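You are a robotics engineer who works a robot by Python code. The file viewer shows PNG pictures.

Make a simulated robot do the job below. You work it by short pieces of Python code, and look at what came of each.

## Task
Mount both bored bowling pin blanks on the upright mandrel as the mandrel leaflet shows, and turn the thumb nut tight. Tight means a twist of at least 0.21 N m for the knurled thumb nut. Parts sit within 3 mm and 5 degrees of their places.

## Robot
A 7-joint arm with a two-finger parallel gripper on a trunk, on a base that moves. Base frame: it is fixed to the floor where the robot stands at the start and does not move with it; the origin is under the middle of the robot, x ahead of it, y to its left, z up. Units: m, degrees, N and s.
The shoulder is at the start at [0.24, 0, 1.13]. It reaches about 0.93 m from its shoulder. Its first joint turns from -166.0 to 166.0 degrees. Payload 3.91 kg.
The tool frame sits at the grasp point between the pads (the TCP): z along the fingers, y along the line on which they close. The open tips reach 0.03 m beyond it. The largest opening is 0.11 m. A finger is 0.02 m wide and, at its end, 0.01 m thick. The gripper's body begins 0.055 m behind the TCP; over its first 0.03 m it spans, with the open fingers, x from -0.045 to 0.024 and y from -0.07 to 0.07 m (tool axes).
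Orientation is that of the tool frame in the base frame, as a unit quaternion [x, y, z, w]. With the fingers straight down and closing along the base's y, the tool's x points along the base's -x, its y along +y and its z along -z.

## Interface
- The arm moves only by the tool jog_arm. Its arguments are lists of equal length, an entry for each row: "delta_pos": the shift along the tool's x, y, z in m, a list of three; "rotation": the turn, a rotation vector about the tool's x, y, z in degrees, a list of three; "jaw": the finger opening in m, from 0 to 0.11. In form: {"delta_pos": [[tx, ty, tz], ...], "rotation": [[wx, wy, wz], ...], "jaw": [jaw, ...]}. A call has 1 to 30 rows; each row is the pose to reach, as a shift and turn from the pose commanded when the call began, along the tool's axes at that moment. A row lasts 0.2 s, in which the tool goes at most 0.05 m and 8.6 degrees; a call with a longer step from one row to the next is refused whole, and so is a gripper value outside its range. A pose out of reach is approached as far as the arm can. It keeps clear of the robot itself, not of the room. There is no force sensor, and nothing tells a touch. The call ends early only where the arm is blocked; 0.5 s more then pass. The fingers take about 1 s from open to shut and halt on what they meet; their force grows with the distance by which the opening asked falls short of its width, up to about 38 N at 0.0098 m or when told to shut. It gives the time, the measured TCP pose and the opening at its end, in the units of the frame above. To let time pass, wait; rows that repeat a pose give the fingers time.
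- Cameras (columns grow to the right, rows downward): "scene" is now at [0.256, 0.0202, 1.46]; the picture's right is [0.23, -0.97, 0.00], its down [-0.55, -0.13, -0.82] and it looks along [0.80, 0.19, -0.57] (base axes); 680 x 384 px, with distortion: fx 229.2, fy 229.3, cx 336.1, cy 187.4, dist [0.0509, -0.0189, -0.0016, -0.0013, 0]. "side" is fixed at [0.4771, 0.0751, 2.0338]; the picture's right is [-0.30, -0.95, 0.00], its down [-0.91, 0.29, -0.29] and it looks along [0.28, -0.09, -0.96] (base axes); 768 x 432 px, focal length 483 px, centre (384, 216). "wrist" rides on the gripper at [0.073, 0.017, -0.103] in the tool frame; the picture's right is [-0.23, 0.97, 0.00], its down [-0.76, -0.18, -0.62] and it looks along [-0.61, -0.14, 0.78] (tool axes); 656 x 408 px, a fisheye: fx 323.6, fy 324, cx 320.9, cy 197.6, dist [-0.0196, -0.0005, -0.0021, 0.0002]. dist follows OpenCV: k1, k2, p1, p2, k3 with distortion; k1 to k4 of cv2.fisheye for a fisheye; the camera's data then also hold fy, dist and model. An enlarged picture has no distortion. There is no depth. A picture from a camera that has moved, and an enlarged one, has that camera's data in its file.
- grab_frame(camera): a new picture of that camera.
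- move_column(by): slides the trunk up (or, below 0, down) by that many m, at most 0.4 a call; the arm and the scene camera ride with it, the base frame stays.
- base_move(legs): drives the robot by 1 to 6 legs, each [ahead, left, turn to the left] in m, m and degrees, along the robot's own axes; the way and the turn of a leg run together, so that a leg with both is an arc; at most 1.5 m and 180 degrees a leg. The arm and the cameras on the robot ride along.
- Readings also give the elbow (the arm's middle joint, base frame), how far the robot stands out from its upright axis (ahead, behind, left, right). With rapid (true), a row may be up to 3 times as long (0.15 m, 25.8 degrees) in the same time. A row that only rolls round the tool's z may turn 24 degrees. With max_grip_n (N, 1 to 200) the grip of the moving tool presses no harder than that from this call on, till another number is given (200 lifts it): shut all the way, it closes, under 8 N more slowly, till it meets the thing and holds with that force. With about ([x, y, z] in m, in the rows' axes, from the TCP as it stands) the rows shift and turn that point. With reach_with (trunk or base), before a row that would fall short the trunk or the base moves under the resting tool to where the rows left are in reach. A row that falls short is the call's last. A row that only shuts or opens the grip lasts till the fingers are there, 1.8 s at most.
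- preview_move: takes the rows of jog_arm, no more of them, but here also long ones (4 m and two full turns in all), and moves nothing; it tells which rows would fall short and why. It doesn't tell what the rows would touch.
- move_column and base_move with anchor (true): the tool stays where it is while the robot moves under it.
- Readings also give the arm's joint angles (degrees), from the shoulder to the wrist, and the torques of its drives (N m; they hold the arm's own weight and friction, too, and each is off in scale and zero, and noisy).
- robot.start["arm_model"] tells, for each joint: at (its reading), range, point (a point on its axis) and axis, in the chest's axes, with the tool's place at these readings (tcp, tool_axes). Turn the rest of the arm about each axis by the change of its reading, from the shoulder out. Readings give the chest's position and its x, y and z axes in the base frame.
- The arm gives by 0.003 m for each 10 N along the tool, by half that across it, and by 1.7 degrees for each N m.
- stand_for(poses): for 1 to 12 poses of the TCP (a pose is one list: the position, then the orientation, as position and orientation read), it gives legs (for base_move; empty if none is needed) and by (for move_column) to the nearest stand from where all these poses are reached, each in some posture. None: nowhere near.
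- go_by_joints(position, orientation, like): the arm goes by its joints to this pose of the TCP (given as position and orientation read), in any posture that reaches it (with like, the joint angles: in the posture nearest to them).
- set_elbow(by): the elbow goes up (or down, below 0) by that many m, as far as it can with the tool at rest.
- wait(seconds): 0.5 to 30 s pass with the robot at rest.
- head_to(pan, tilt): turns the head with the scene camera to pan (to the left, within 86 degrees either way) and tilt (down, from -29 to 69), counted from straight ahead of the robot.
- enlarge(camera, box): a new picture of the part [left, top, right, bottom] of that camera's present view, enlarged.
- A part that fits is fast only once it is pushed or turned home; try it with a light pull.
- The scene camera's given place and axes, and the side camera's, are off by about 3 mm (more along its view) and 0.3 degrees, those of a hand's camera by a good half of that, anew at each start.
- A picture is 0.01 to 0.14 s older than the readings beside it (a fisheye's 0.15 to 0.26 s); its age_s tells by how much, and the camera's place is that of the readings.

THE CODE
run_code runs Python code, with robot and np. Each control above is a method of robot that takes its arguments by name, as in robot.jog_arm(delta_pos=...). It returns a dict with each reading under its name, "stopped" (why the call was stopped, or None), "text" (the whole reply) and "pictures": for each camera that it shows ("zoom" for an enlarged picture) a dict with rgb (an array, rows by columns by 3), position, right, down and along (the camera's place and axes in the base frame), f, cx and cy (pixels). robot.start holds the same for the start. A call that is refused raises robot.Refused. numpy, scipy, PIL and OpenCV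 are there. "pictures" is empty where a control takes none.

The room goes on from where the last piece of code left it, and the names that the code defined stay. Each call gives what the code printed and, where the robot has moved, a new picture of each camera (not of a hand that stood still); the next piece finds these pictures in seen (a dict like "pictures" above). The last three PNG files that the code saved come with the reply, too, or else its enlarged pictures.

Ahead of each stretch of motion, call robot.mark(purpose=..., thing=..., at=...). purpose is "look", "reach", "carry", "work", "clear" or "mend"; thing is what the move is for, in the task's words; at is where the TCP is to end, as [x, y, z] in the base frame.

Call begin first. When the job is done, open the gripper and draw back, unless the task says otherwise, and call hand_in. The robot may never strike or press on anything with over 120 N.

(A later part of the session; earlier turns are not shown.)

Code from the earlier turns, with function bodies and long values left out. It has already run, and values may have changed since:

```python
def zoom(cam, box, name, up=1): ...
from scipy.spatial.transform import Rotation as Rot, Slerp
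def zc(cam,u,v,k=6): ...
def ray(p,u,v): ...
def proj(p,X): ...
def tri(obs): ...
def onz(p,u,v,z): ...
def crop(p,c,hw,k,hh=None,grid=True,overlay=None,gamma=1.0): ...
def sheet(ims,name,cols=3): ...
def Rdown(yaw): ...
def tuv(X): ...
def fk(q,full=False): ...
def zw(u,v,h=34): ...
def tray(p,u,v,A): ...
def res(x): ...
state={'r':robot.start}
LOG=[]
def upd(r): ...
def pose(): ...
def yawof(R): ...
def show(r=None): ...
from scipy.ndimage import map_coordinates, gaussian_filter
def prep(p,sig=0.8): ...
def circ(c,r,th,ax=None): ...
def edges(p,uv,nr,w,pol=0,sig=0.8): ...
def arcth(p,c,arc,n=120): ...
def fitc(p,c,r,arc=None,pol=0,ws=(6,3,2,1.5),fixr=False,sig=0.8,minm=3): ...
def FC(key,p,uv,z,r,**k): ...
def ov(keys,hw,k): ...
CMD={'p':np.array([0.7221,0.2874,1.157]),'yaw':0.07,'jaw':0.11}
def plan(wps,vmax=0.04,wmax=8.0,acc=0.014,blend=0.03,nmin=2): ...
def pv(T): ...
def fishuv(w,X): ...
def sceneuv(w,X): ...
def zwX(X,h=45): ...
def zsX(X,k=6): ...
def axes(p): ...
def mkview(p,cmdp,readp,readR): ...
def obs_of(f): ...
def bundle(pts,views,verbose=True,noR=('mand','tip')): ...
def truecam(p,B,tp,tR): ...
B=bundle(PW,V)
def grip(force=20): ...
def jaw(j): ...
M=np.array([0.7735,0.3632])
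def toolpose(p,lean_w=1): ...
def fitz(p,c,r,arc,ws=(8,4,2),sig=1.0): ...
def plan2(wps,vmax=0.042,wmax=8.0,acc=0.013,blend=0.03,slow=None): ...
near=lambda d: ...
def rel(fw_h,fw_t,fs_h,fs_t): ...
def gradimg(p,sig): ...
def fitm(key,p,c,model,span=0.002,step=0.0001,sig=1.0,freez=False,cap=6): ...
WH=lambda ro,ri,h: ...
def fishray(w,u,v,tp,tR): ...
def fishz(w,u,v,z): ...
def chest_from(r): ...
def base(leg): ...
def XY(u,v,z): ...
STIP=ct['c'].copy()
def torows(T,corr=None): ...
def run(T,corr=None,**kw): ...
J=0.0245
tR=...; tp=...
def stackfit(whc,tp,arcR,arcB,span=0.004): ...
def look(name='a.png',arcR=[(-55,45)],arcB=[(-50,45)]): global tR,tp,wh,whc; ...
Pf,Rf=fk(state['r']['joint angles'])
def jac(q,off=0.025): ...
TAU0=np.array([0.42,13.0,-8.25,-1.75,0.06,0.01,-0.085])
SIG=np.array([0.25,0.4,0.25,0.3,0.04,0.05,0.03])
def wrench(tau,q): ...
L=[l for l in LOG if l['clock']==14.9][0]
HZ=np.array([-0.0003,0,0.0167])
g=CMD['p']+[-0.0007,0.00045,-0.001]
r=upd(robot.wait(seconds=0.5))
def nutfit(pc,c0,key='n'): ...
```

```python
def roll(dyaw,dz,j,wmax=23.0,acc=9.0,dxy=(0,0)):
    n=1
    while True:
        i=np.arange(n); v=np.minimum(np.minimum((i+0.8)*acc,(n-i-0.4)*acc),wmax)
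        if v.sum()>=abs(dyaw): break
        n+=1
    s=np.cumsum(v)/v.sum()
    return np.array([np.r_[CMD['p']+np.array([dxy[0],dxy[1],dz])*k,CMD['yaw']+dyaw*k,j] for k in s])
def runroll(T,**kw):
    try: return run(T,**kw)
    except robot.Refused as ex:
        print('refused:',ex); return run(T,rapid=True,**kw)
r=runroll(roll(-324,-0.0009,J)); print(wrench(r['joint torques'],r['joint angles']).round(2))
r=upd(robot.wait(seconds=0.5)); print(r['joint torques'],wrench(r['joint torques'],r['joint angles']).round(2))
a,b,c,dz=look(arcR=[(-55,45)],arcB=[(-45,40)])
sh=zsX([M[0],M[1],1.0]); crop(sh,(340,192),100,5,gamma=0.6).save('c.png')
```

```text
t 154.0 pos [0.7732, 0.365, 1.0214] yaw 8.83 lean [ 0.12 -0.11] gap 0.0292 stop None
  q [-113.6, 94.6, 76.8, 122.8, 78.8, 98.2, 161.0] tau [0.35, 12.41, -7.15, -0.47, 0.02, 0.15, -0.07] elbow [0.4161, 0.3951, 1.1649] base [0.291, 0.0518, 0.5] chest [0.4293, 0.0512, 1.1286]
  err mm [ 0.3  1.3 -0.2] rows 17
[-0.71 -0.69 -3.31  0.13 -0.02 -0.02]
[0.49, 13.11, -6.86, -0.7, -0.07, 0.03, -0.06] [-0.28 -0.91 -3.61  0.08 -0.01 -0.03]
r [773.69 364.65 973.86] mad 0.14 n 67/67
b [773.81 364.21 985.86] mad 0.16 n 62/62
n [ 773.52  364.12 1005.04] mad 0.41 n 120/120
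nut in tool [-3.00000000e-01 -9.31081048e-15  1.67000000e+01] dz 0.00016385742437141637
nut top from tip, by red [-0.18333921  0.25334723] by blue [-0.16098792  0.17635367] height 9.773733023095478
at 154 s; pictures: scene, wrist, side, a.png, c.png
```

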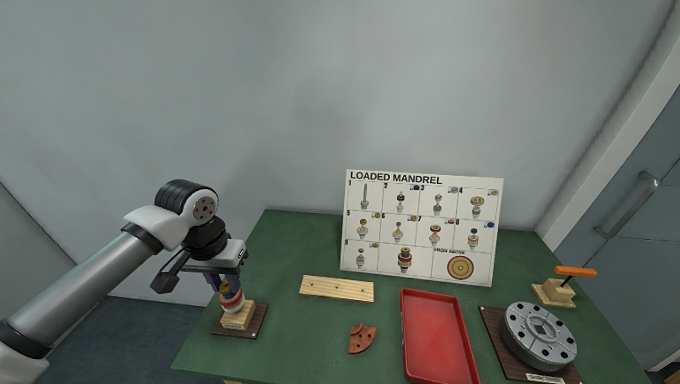

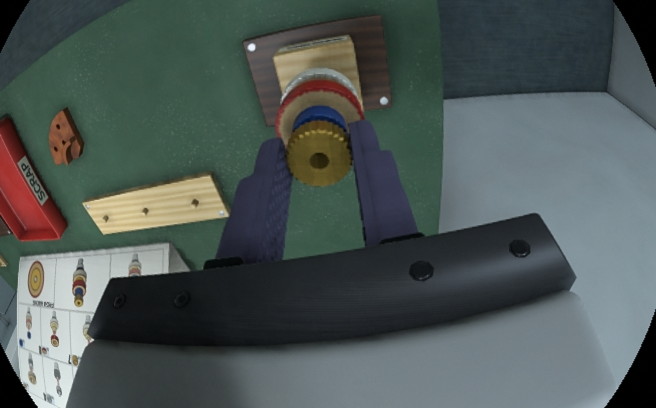

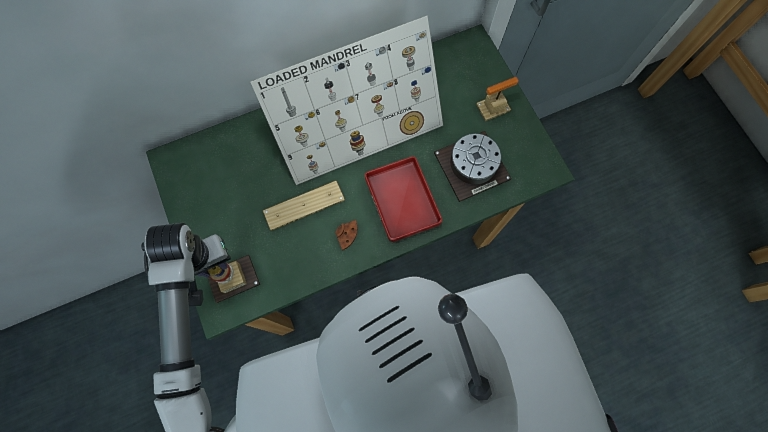

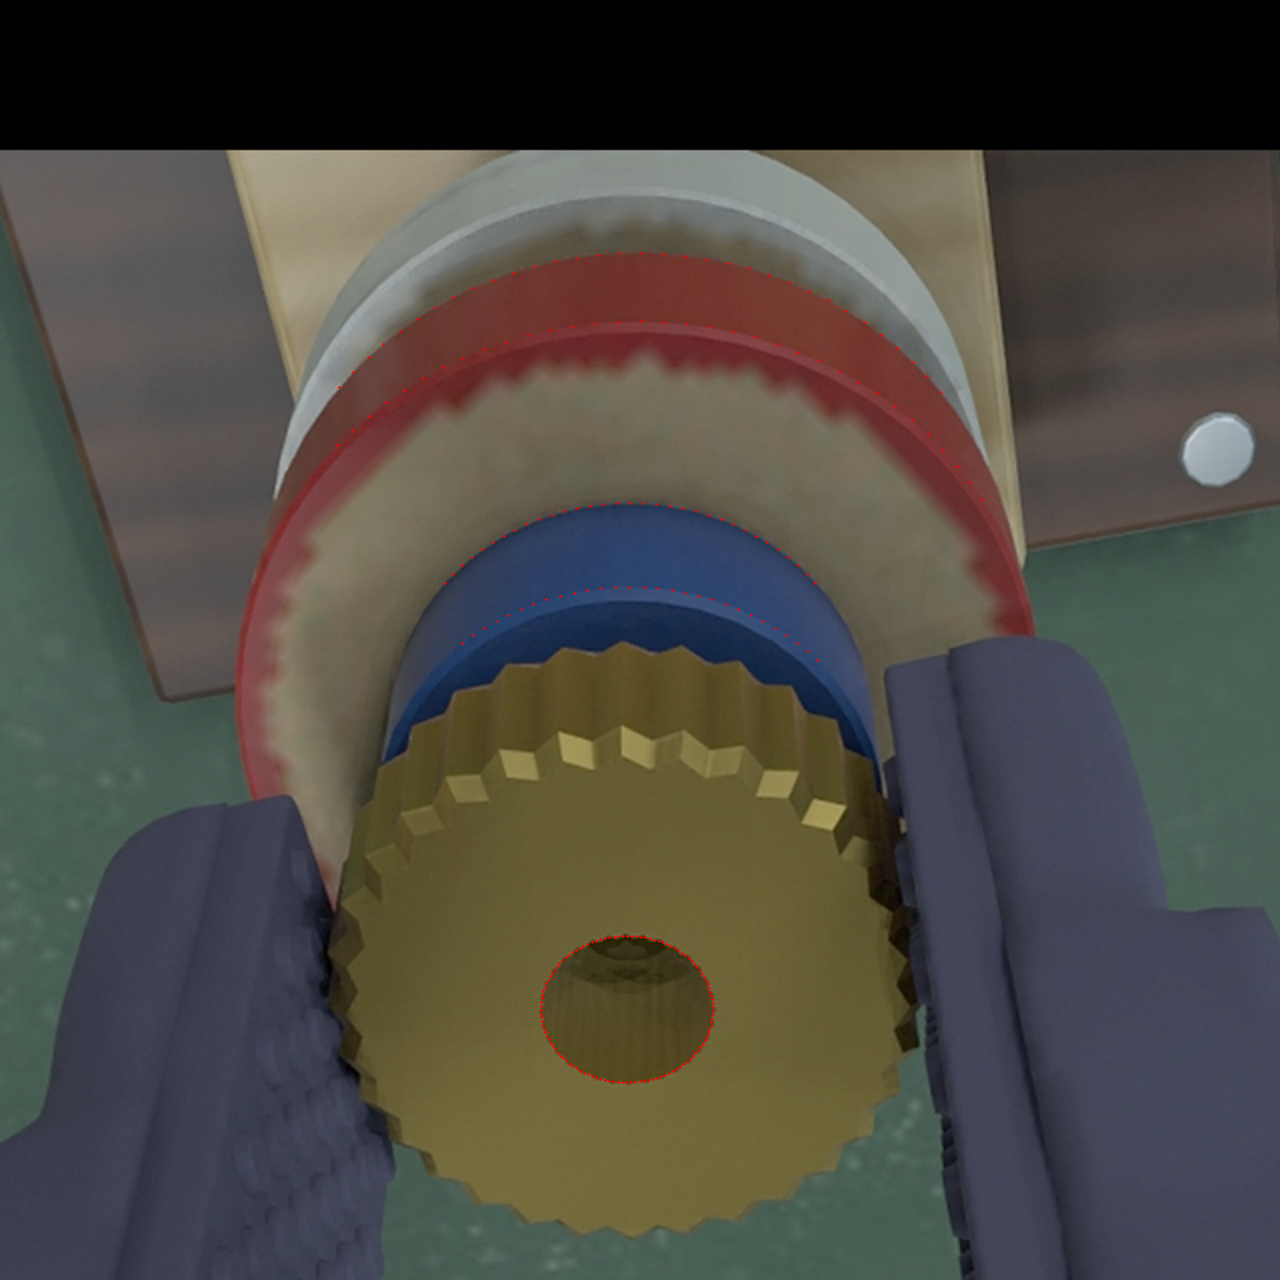

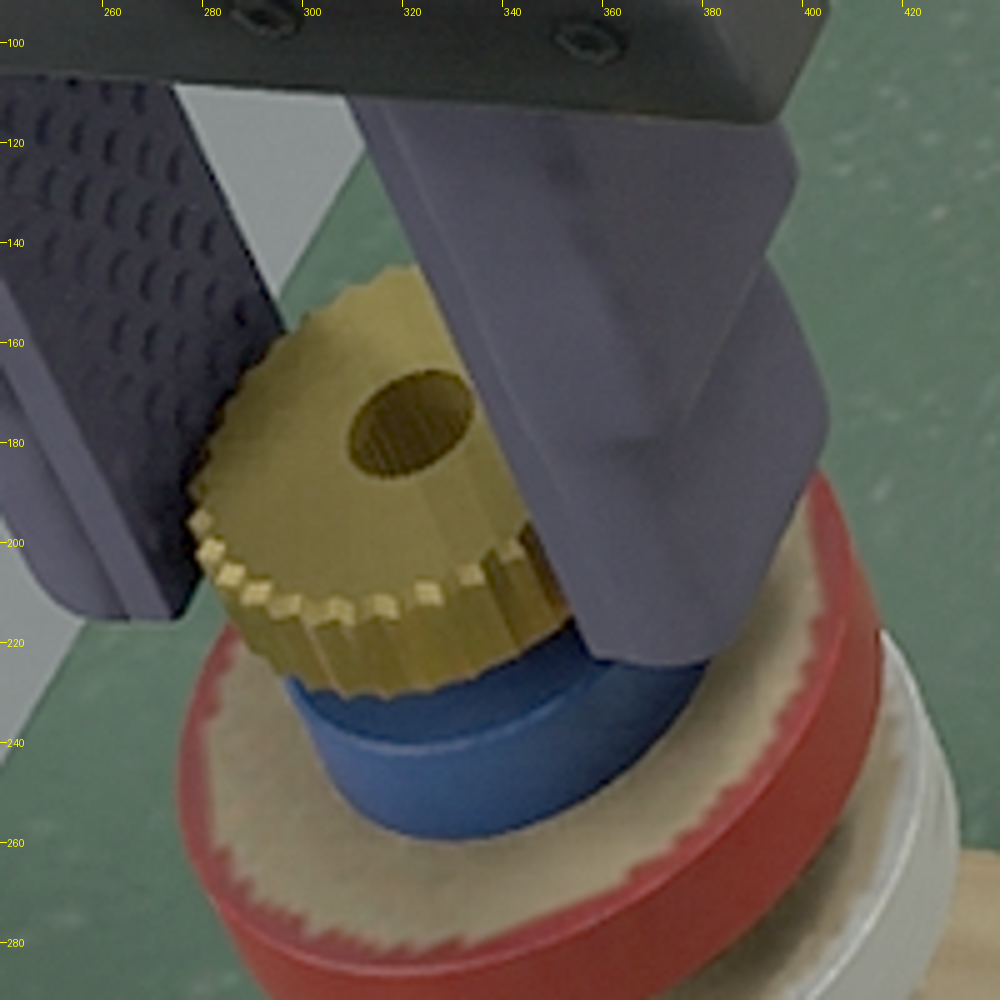

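```python
def nutheight(save=None):
    sh=zsX([M[0],M[1],1.0])
    cb=fitm('sb',sh,np.r_[STIP[:2],0.9737],[(0,0.0233,[(-70,20)]),(-0.0111,0.0233,[(-70,60)])],sig=0.8,span=0.002)
    ax=cb['c'][:2]-np.array([-0.0001,0.0003])
    best=None
    zg=tp[2]-HZ[2]
    n=fitm('sn',sh,np.r_[ax,zg],[(0,0.00424,[(-120,90),(200,240)])],sig=0.8,span=0.002)
    o=sh['position']; d=n['c']-o; t=((ax-o[:2])@d[:2])/(d[:2]@d[:2]); X=o+d*t
    print('nut top z %.2f  lateral %.2f'%(X[2]*1e3,np.linalg.norm(X[:2]-ax)*1e3))
    if save: ov(['sb','sn'],100,4).save(save)
    return X[2]
NH=[nutheight()]
r=run(np.array([np.r_[CMD['p']+[0,0,d],CMD['yaw'],J] for d in (0.001,0.002)])); print(wrench(r['joint torques'],r['joint angles']).round(2))
nutheight('a.png')
```

```text
sb [775.22 369.09 973.7 ] mad 0.14 n 74/74
sn [ 775.22  368.69 1005.04] mad 0.15 n 84/84
nut top z 1004.87  lateral 0.01
t 154.9 pos [0.7732, 0.365, 1.0214] yaw 8.83 lean [0.23 0.02] gap 0.0292 stop None
  q [-113.6, 94.6, 76.8, 122.8, 78.8, 98.3, 161.0] tau [0.56, 13.55, -9.04, -1.27, -0.13, 0.14, -0.17] elbow [0.4161, 0.3951, 1.1649] base [0.2909, 0.0518, 0.5] chest [0.4295, 0.0513, 1.1284]
  err mm [ 0.3  1.3 -2.2] rows 2
[-0.6  -1.15  2.58  0.08  0.02  0.08]
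sb [775.08 368.97 973.7 ] mad 0.14 n 74/74
sn [ 775.12  368.64 1005.04] mad 0.14 n 84/84
nut top z 1004.96  lateral 0.03
at 155 s; pictures: scene, wrist, side, a.png
```

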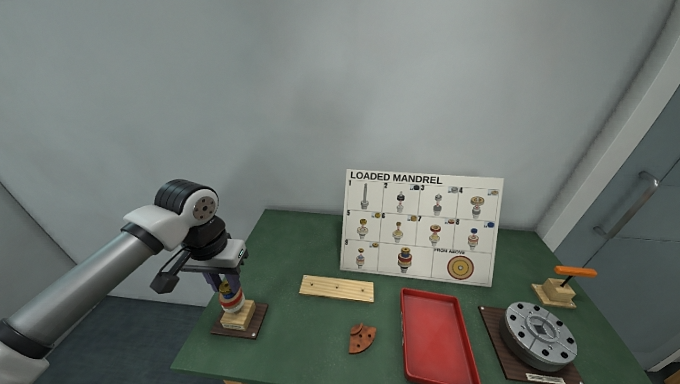

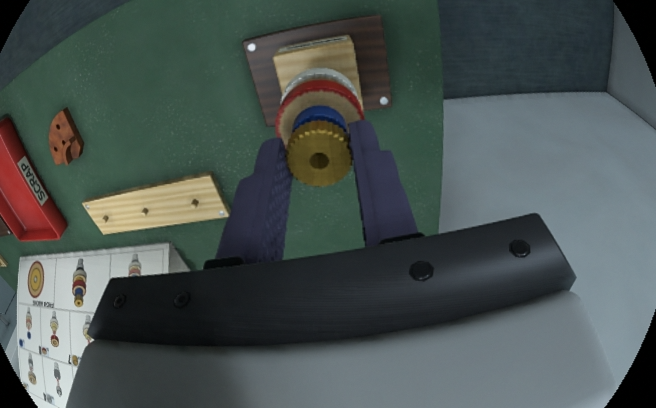

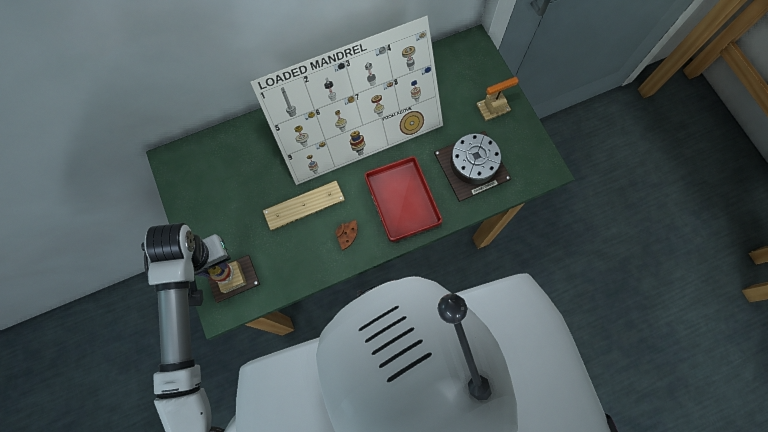

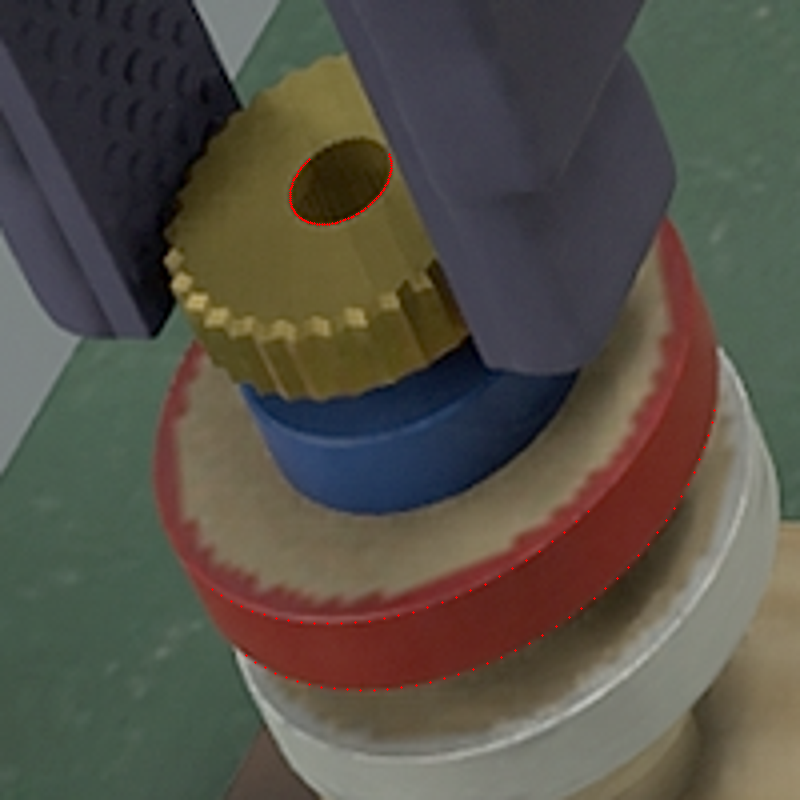

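```python
def rewind(dz=0.0,dyaw=324,dxy=(0,0),force=12):
    T=roll(dyaw,dz,0.040,dxy=dxy)
    T=np.vstack([np.r_[CMD['p'],CMD['yaw'],0.040],T,np.r_[T[-1,:4],J]])
    r=runroll(T,max_grip_n=force); print('  grip',r['finger_gap'],wrench(r['joint torques'],r['joint angles']).round(2)); return r
def turn(dyaw,dz,**kw):
    global tp
    r=runroll(roll(dyaw,dz,J,**kw)); print('  turned',wrench(r['joint torques'],r['joint angles']).round(2),'tau7',r['joint torques'][6]); tp=np.array(r['position']); return r
robot.mark(purpose='work',thing='knurled thumb nut',at=[0.773,0.3637,1.017])
rewind(-0.0009,dxy=(0.0,0.0001))
r=turn(-324,-0.00105); NH.append(nutheight())
if not r['stopped'] and abs(r['joint torques'][6]+0.085)<0.1:
    rewind(0.0)
    r=turn(-324,-0.00105); NH.append(nutheight('a.png'))
print(np.round(NH,5))
```

```text
t 160.7 pos [0.772, 0.3641, 1.0224] yaw -26.96 lean [0.16 0.2 ] gap 0.0295 stop None
  q [-116.1, 110.1, 85.0, 122.9, 70.6, 83.1, -159.3] tau [0.32, 12.59, -7.91, -2.37, 0.14, -0.03, -0.13] elbow [0.4118, 0.3696, 1.2595] base [0.291, 0.0518, 0.5] chest [0.4296, 0.0526, 1.1307]
  err mm [-0.9  0.3 -0.3] rows 19
  grip 0.0295 [ 0.27  0.71 -0.83 -0.07  0.01  0.05]
t 164.6 pos [0.7722, 0.3647, 1.0206] yaw 8.72 lean [-0.1  -0.24] gap 0.0295 stop None
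  q [-113.5, 94.5, 77.2, 122.7, 79.0, 98.2, 161.0] tau [0.22, 12.95, -7.98, -0.78, 0.05, 0.09, -0.05] elbow [0.4168, 0.3947, 1.1675] base [0.2909, 0.0518, 0.5] chest [0.4295, 0.0526, 1.1311]
  err mm [-0.7  0.9 -1.1] rows 17
  turned [-0.58 -0.43 -0.93  0.1  -0.04 -0.04] tau7 -0.05
sb [775.25 369.11 973.7 ] mad 0.15 n 74/74
sn [ 775.28  368.73 1003.9 ] mad 0.13 n 84/84
nut top z 1003.77  lateral 0.01
t 170.1 pos [0.7719, 0.3638, 1.0201] yaw -26.96 lean [0.05 0.22] gap 0.0291 stop None
  q [-116.0, 109.7, 85.0, 123.0, 70.9, 83.4, -159.6] tau [0.44, 12.65, -7.79, -2.37, 0.04, 0.05, -0.08] elbow [0.4139, 0.3705, 1.2541] base [0.291, 0.0518, 0.5] chest [0.4298, 0.0513, 1.1295]
  err mm [-1.  -0.  -1.6] rows 19
  grip 0.0291 [-0.02  0.39 -0.81 -0.09  0.03  0.  ]
t 173.9 pos [0.7729, 0.3629, 1.0206] yaw 8.72 lean [-0.1  -0.24] gap 0.0291 stop None
  q [-113.6, 95.4, 77.3, 122.6, 78.3, 97.7, 161.1] tau [0.73, 13.03, -8.47, -1.23, 0.07, 0.1, -0.09] elbow [0.4158, 0.3922, 1.1681] base [0.291, 0.0518, 0.5] chest [0.43, 0.0515, 1.1269]
  err mm [-0.  -0.9 -0. ] rows 17
  turned [-0.12 -0.43  0.49  0.11  0.04 -0.  ] tau7 -0.09
sb [775.23 369.01 973.7 ] mad 0.14 n 74/74
sn [ 774.7   367.92 1003.9 ] mad 0.16 n 84/84
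nut top z 1002.67  lateral 0.01
[1.00487 1.00377 1.00267]
at 174 s; pictures: scene, wrist, side, a.png
```

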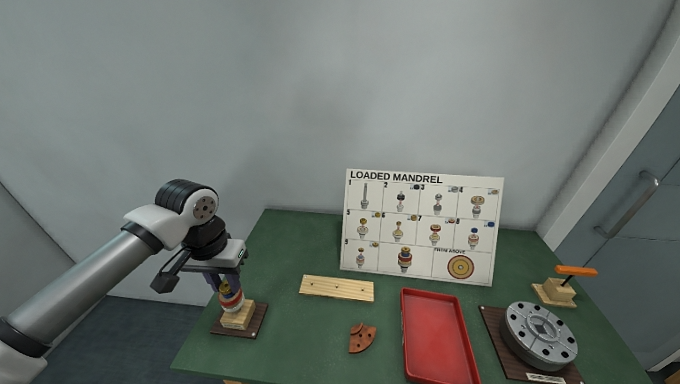

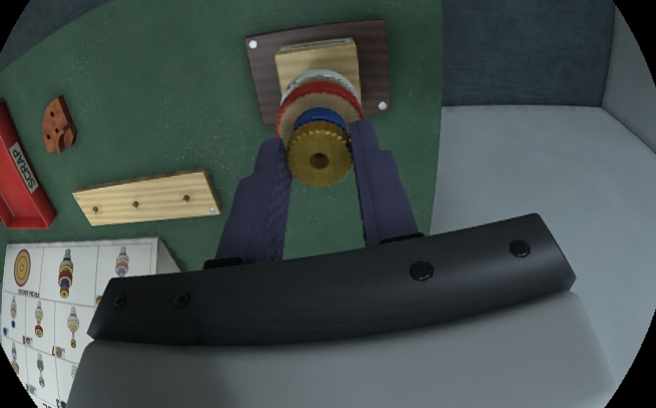

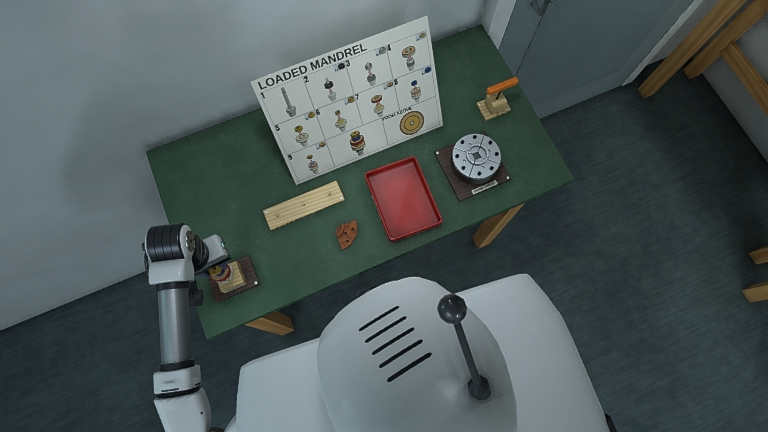

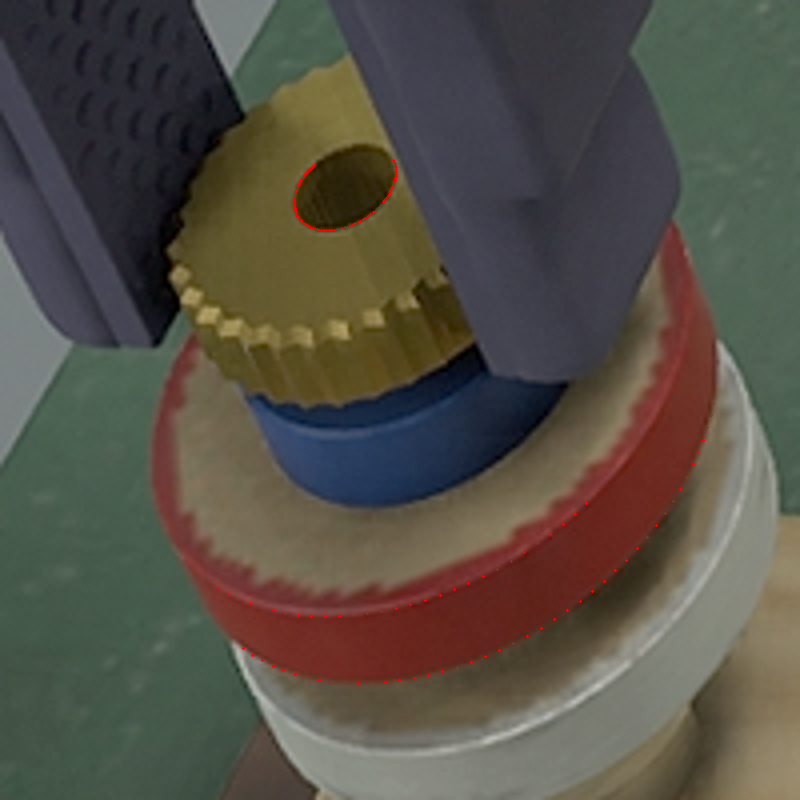

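```python
rewind(0.0)
r=turn(-324,-0.0011); NH.append(nutheight('a.png')); print(np.round(NH,5))
```

```text
t 179.4 pos [0.7734, 0.3628, 1.021] yaw -26.93 lean [0.16 0.2 ] gap 0.029 stop None
  q [-115.9, 109.8, 85.2, 123.0, 70.9, 83.1, -159.5] tau [0.64, 12.52, -7.82, -2.54, 0.02, 0.07, -0.05] elbow [0.4124, 0.3706, 1.2599] base [0.291, 0.0518, 0.5] chest [0.4298, 0.0519, 1.1306]
  err mm [ 0.5 -1.   0.4] rows 19
  grip 0.029 [ 0.05  0.35 -0.65 -0.1   0.06 -0.03]
t 183.3 pos [0.7724, 0.3639, 1.018] yaw 8.83 lean [ 0.02 -0.23] gap 0.0291 stop None
  q [-112.9, 91.9, 76.1, 122.8, 80.5, 100.6, 160.3] tau [0.74, 13.19, -8.26, -0.89, 0.13, 0.1, -0.03] elbow [0.4193, 0.3955, 1.1493] base [0.2909, 0.0518, 0.5] chest [0.4298, 0.0519, 1.1311]
  err mm [-0.5  0.1 -1.5] rows 17
  turned [-0.11 -0.33 -0.1   0.15  0.04 -0.06] tau7 -0.03
sb [775.24 369.03 973.7 ] mad 0.16 n 74/74
sn [ 775.45  368.92 1001.3 ] mad 0.13 n 84/84
nut top z 1001.57  lateral 0.03
[1.00487 1.00377 1.00267 1.00157]
at 183 s; pictures: scene, wrist, side, a.png
```

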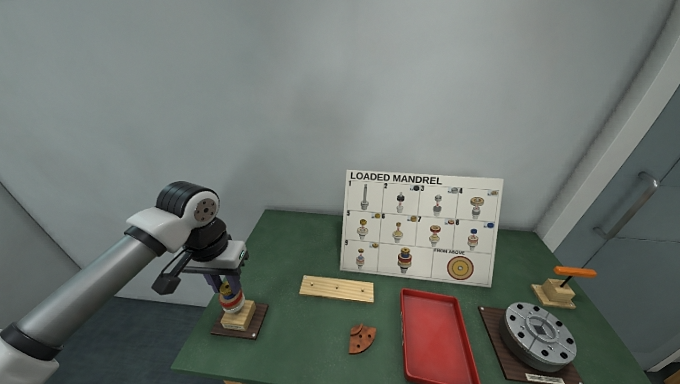

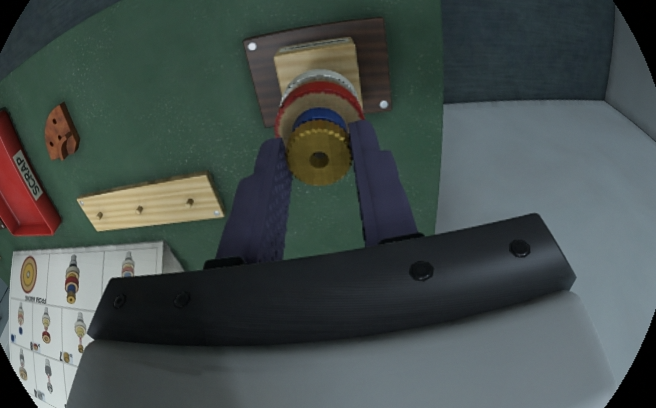

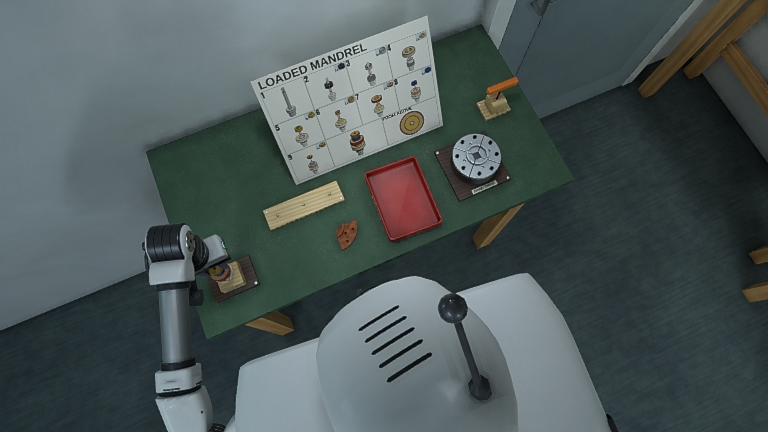

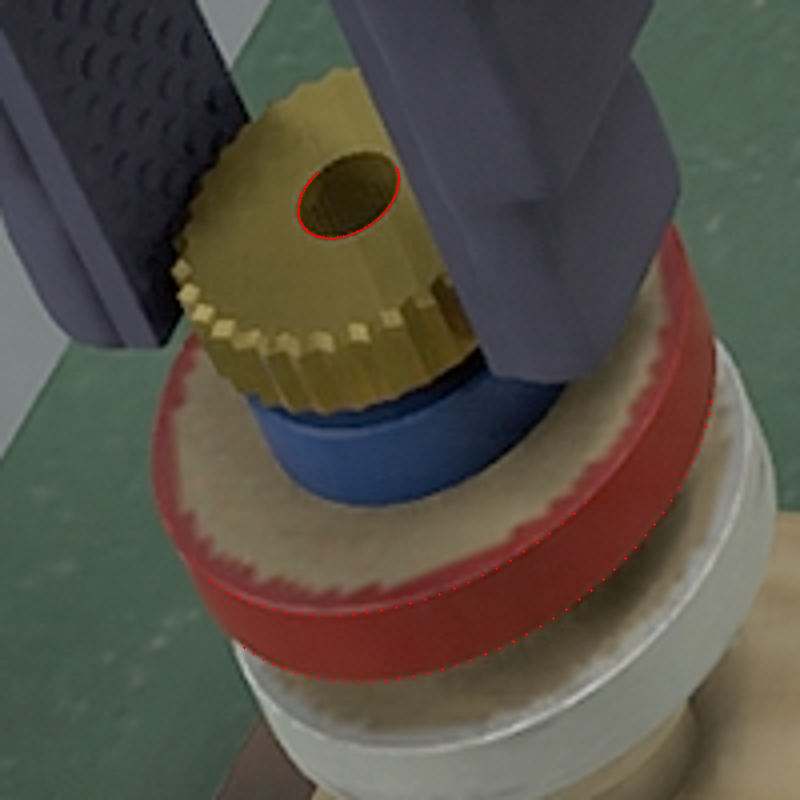

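```python
rewind(-0.0007)
T7=-0.075
for seg in (-130,-100,-94):
    r=turn(seg,seg/324*0.0011)
    if r['stopped'] or r['joint torques'][6]-T7>0.1: break
print('yaw',CMD['yaw'])
if CMD['yaw']<20: NH.append(nutheight('a.png')); print(np.round(NH,5))
```

```text
t 188.9 pos [0.7723, 0.3638, 1.0175] yaw -26.93 lean [0.25 0.06] gap 0.0291 stop None
  q [-115.9, 108.2, 84.6, 123.1, 72.0, 84.3, -160.1] tau [0.53, 12.79, -7.66, -2.28, 0.05, 0.01, -0.06] elbow [0.4104, 0.3738, 1.249] base [0.291, 0.0518, 0.5] chest [0.4299, 0.0519, 1.1311]
  err mm [-0.6 -0.  -1.3] rows 19
  grip 0.0291 [ 0.16  0.36 -1.26 -0.08  0.03 -0.02]
t 190.9 pos [0.7731, 0.3651, 1.0171] yaw -157.16 lean [-0.11 -0.02] gap 0.0292 stop None
  q [-113.7, 95.9, 77.9, 122.7, 78.3, 96.9, -32.9] tau [0.44, 13.16, -8.39, -1.25, 0.22, -0.02, -0.06] elbow [0.4125, 0.3977, 1.1718] base [0.2909, 0.0518, 0.5] chest [0.4307, 0.0518, 1.1269]
  err mm [ 0.2  1.3 -1.3] rows 8
  turned [ 0.2   0.22 -0.02  0.09 -0.01 -0.03] tau7 -0.06
t 192.7 pos [0.7729, 0.3654, 1.017] yaw 103.07 lean [-0.07 -0.09] gap 0.0297 stop None
  q [-113.6, 94.6, 77.5, 122.8, 79.2, 97.9, 66.7] tau [0.48, 12.95, -8.2, -0.98, -0.22, 0.11, 0.03] elbow [0.4191, 0.3933, 1.1657] base [0.2909, 0.0518, 0.5] chest [0.4293, 0.0523, 1.129]
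  err mm [-0.   1.6 -1.1] rows 7
  turned [-0.78 -1.19  0.12  0.03 -0.03 -0.12] tau7 0.03
yaw 102.99442997208834
at 193 s; pictures: scene, wrist, side
```

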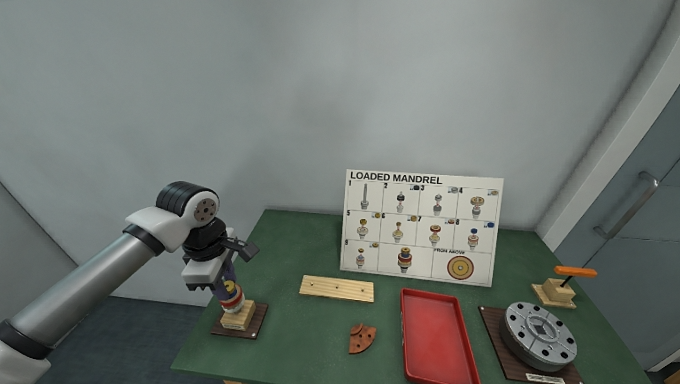

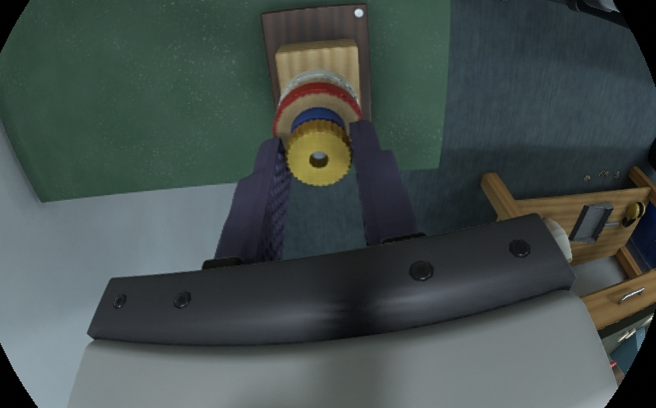

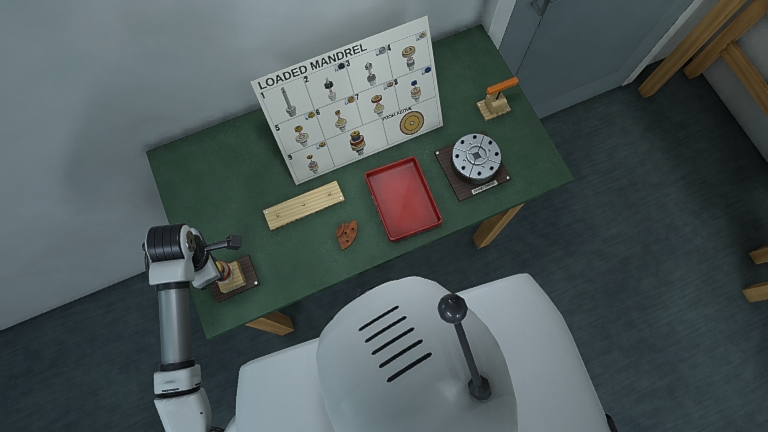

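```python
free=[l['joint torques'][6] for l in LOG if l['clock']<147.5]; print('free tau7',np.mean(free).round(3),np.std(free).round(3),len(free)); T7=float(np.mean(free))
r=upd(robot.wait(seconds=0.5)); print(r['joint torques'],r['finger_gap'])
nutheight('a.png')
def knurl():
    p=zwX(CMD['p']+[0,0,-0.02],50); tq,tRq=toolpose(p); pc=truecam(p,B,tq,tRq)
    a=nutfit(pc,tq+tRq.apply(HZ)); c=a['c']; g=prep(pc).mean(-1)
    ang=np.radians(np.r_[np.arange(130,230,0.25)]); x0=tRq.apply([1,0,0]); a0=np.arctan2(x0[1],x0[0])
    uv=proj(pc,circ(c-[0,0,0.0004],0.0143,ang+a0))-0.5; v=map_coordinates(g,[uv[:,1],uv[:,0]],order=1); v-=v.mean()
    best=max(range(28,40),key=lambda n:abs((v*np.exp(-1j*n*ang)).sum())); ph=np.angle((v*np.exp(-1j*best*ang)).sum())
    print('teeth',best,'phase deg',round(np.degrees(ph)/best,2),'of',round(360/best,2)); return pc
pc=knurl(); crop(pc,(328,328),328,1,gamma=0.8).save('b.png')
```

```text
free tau7 -0.087 0.027 86
[0.6, 13.48, -8.03, -1.26, -0.19, 0.12, -0.05] 0.0295
sb [775.28 368.8  973.7 ] mad 0.37 n 74/74
sn [ 777.84  369.38 1000.3 ] mad 0.89 n 78/84
nut top z 1003.00  lateral 1.39
n [ 772.64  364.19 1001.18] mad 0.59 n 120/120
teeth 31 phase deg 3.01 of 11.61
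at 193 s; pictures: scene, wrist, side, a.png, b.png
```

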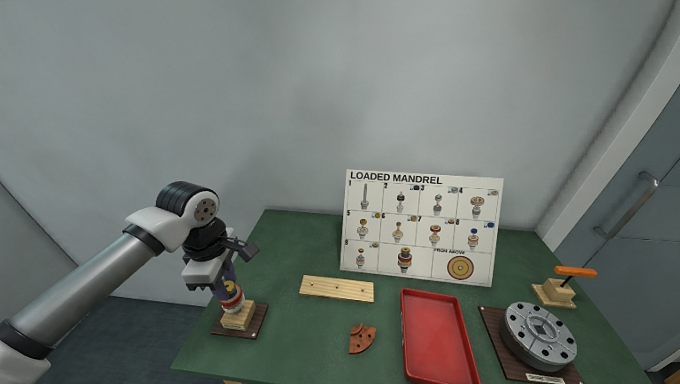

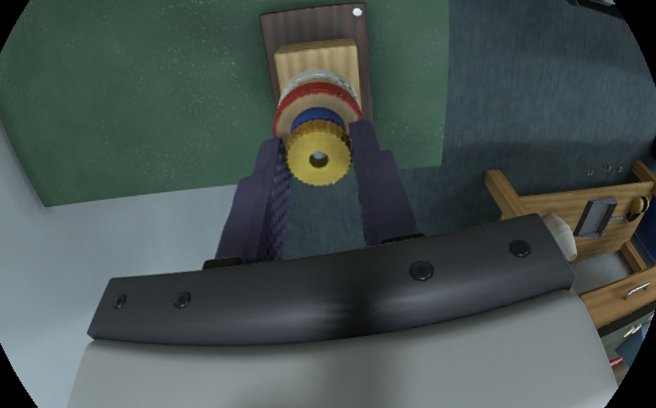

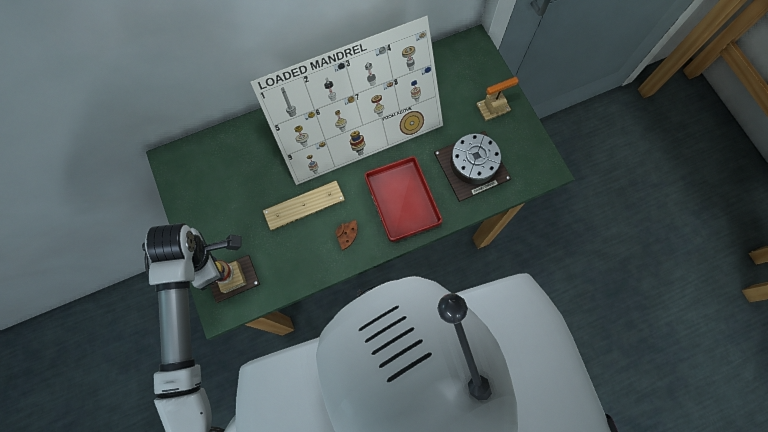

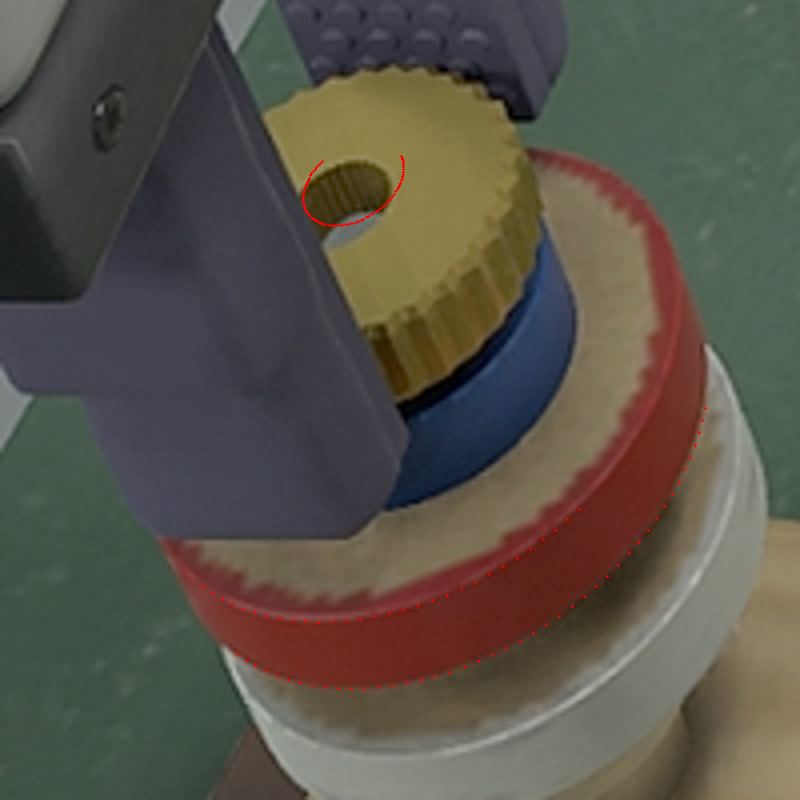

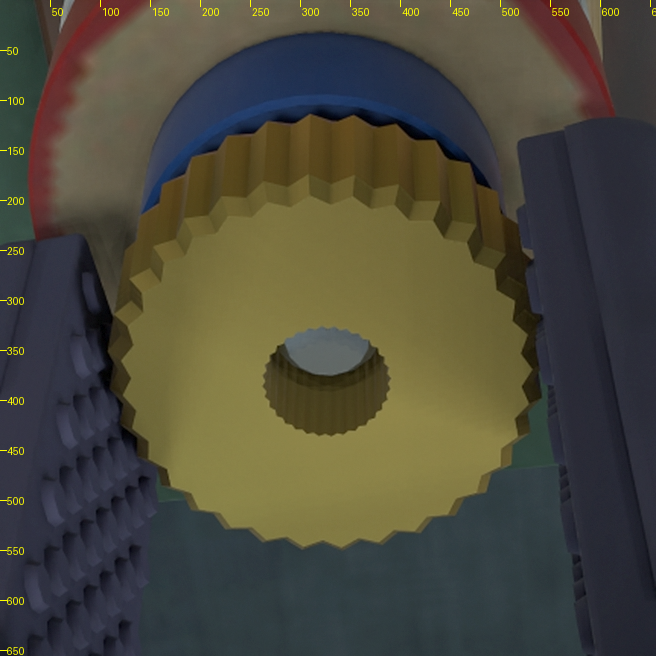

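```python
try:
    pc=knurl()
except Exception as e: print(e)
robot.mark(purpose="work",thing="knurled thumb nut",at=[0.773,0.364,1.017])
r=turn(-45,-0.00012)
r=upd(robot.wait(0.5)); print(r['joint torques'],r['joint angles'])
try:
    pc=knurl()
except Exception as e: print(e)
```

```text
n [ 772.64  364.19 1001.18] mad 0.59 n 120/120
teeth 31 phase deg 3.01 of 11.61
t 194.5 pos [0.7731, 0.3652, 1.017] yaw 58.41 lean [-0.04 -0.16] gap 0.0296 stop None
  q [-113.4, 94.1, 77.5, 122.8, 79.5, 98.3, 111.3] tau [0.17, 13.05, -8.47, -0.74, 0.01, 0.03, 0.03] elbow [0.4169, 0.3949, 1.1648] base [0.2909, 0.0518, 0.5] chest [0.428, 0.0525, 1.1313]
  err mm [ 0.2  1.4 -0.9] rows 5
  turned [-0.54 -0.49  0.34  0.07 -0.08 -0.12] tau7 0.03
Traceback (most recent call last):
  File "code85", line 6, in <module>
    r=upd(robot.wait(0.5)); print(r['joint torques'],r['joint angles'])
          ~~~~~~~~~~^^^^^
TypeError: Robot.__getattr__.<locals>.call() takes 0 positional arguments but 1 was given
at 195 s; pictures: scene, wrist, side, 429_zoom.png
```

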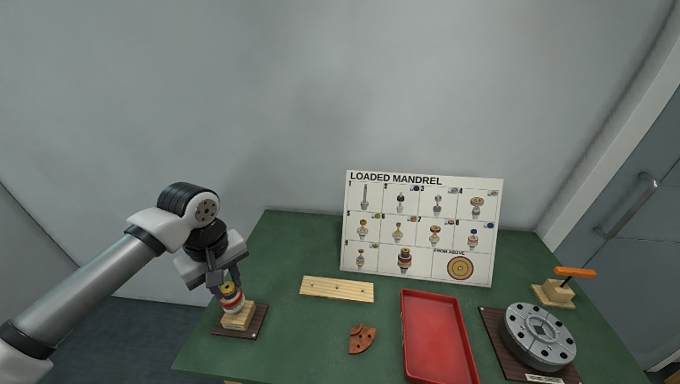

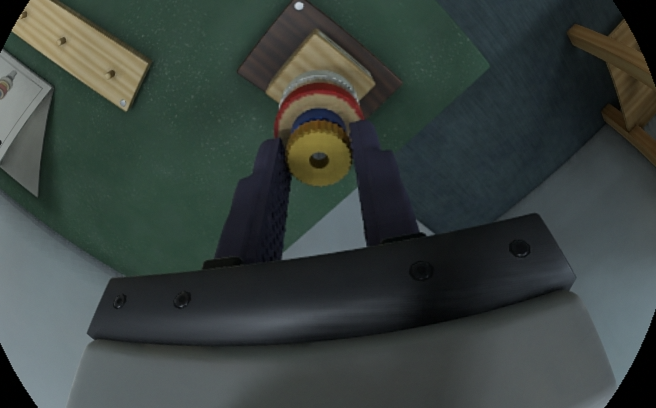

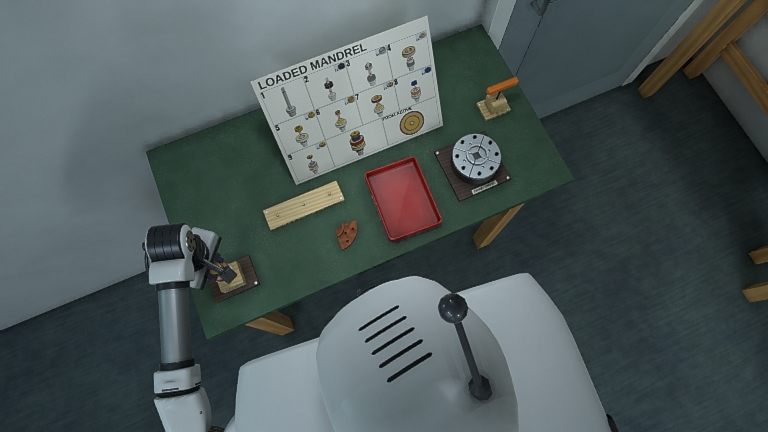

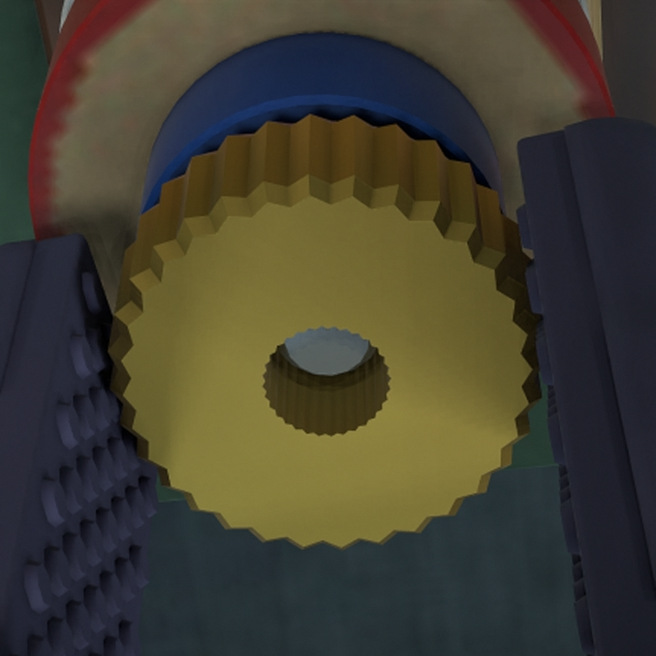

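```python
pc0=pc
r=upd(robot.wait(seconds=0.5)); print(r['joint torques'],r['joint angles'])
pc=knurl()
from PIL import Image
Image.fromarray(np.hstack([pc0['rgb'],pc['rgb']])).save('cmp.png')
```

```text
[0.7, 13.68, -8.05, -0.97, -0.06, 0.08, -0.04] [-113.4, 94.1, 77.5, 122.8, 79.5, 98.3, 111.4]
n [ 772.7   363.97 1001.18] mad 0.63 n 120/120
teeth 32 phase deg -2.19 of 11.25
at 195 s; pictures: scene, wrist, side, cmp.png
```

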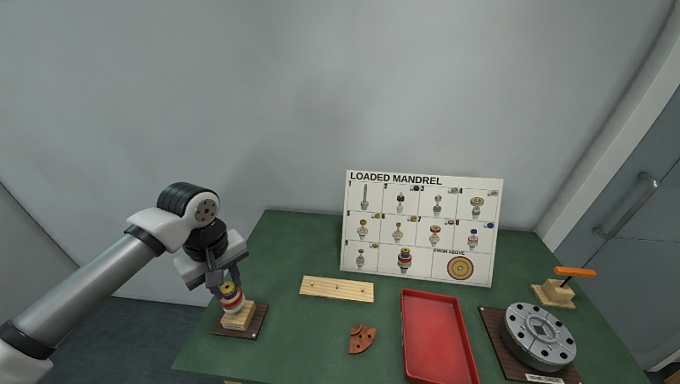

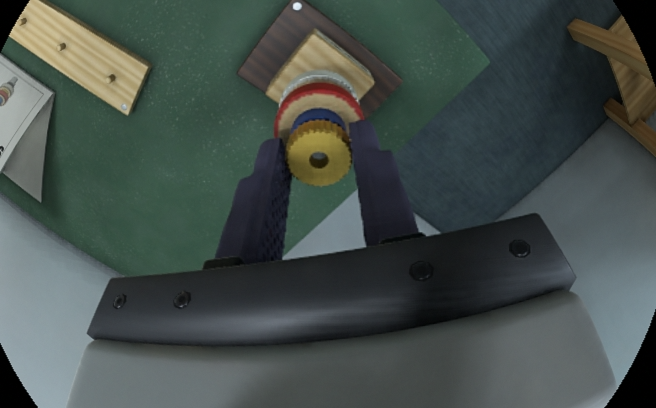

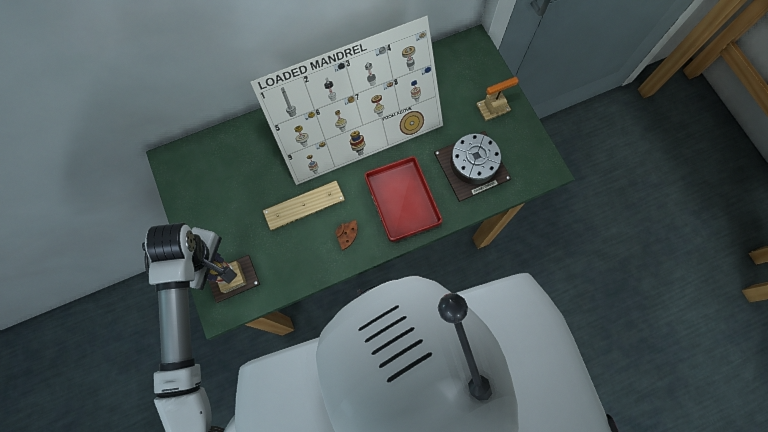

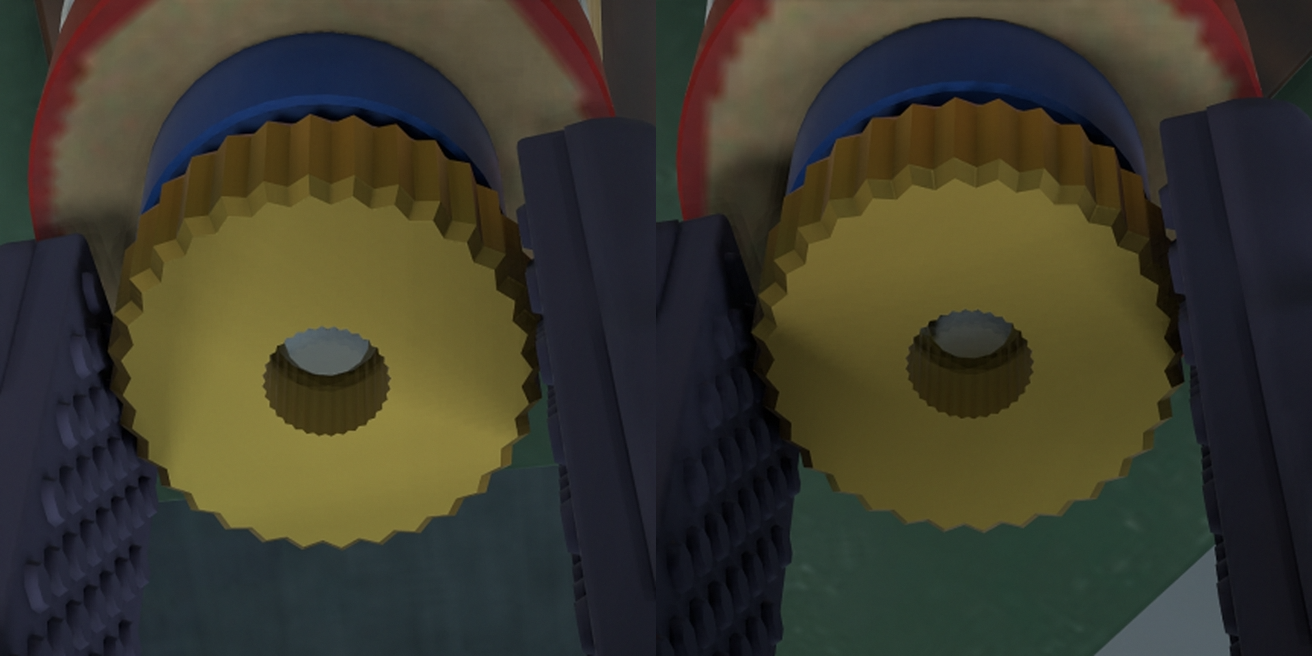

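```python
for L in LOG[-28:]:
    R=Rot.from_quat(L['orientation']); y=yawof(R)
    c=L.get('cmd')
    print(L['clock'],'gap',L['finger_gap'],'q7',L['joint angles'][6],'tau7',L['joint torques'][6],'yaw %.2f'%y, ('cmd %.2f lag %.2f z %.4f/%.4f'%(c[1],(y-c[1]+180)%360-180,c[0][2],L['position'][2])) if c else '')
```

```text
131.2 gap 0.0424 q7 149.8 tau7 -0.14 yaw -11.02 cmd -11.00 lag -0.02 z 0.9450/0.9401
131.7 gap 0.0424 q7 149.8 tau7 -0.07 yaw -10.91 
133.1 gap 0.0424 q7 151.3 tau7 -0.11 yaw -10.78 cmd -11.00 lag 0.22 z 0.8932/0.8933
133.6 gap 0.0424 q7 151.2 tau7 -0.09 yaw -10.78 
135.6 gap 0.0293 q7 151.3 tau7 -0.08 yaw -10.78 cmd -11.00 lag 0.22 z 0.8932/0.8933
141.2 gap 0.0292 q7 -158.9 tau7 -0.06 yaw -26.71 cmd 333.00 lag 0.29 z 1.0600/1.0579
145.8 gap 0.0292 q7 -160.0 tau7 -0.1 yaw -27.07 
146.9 gap 0.0292 q7 -161.0 tau7 -0.05 yaw -26.93 cmd 332.99 lag 0.07 z 1.0278/1.0270
147.4 gap 0.0292 q7 -161.0 tau7 -0.06 yaw -26.96 
148.7 gap 0.0293 q7 -161.0 tau7 -0.15 yaw -26.93 cmd 332.99 lag 0.07 z 1.0235/1.0228
149.2 gap 0.0292 q7 -161.0 tau7 -0.1 yaw -26.93 
149.7 gap 0.0292 q7 -161.0 tau7 -0.03 yaw -26.93 cmd 332.99 lag 0.07 z 1.0225/1.0228
150.2 gap 0.0292 q7 -160.9 tau7 -0.07 yaw -26.93 
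154.0 gap 0.0292 q7 161.0 tau7 -0.07 yaw 8.83 cmd 8.99 lag -0.16 z 1.0216/1.0214
154.5 gap 0.0292 q7 161.0 tau7 -0.06 yaw 8.60 
154.9 gap 0.0292 q7 161.0 tau7 -0.17 yaw 8.83 cmd 8.99 lag -0.16 z 1.0236/1.0214
160.7 gap 0.0295 q7 -159.3 tau7 -0.13 yaw -26.96 cmd 332.99 lag 0.05 z 1.0227/1.0224
164.6 gap 0.0295 q7 161.0 tau7 -0.05 yaw 8.72 cmd 8.99 lag -0.28 z 1.0217/1.0206
170.1 gap 0.0291 q7 -159.6 tau7 -0.08 yaw -26.96 cmd 332.99 lag 0.05 z 1.0217/1.0201
173.9 gap 0.0291 q7 161.1 tau7 -0.09 yaw 8.72 cmd 8.99 lag -0.28 z 1.0206/1.0206
179.4 gap 0.029 q7 -159.5 tau7 -0.05 yaw -26.93 cmd 332.99 lag 0.07 z 1.0206/1.0210
183.3 gap 0.0291 q7 160.3 tau7 -0.03 yaw 8.83 cmd 8.99 lag -0.16 z 1.0195/1.0180
188.9 gap 0.0291 q7 -160.1 tau7 -0.06 yaw -26.93 cmd 332.99 lag 0.07 z 1.0188/1.0175
190.9 gap 0.0292 q7 -32.9 tau7 -0.06 yaw -157.16 cmd 202.99 lag -0.15 z 1.0184/1.0171
192.7 gap 0.0297 q7 66.7 tau7 0.03 yaw 103.07 cmd 102.99 lag 0.08 z 1.0181/1.0170
193.2 gap 0.0295 q7 66.7 tau7 -0.05 yaw 103.07 
194.5 gap 0.0296 q7 111.3 tau7 0.03 yaw 58.41 cmd 57.99 lag 0.42 z 1.0179/1.0170
195.0 gap 0.0293 q7 111.4 tau7 -0.04 yaw 58.31 
at 195 s; pictures: none, as the robot has not moved
```

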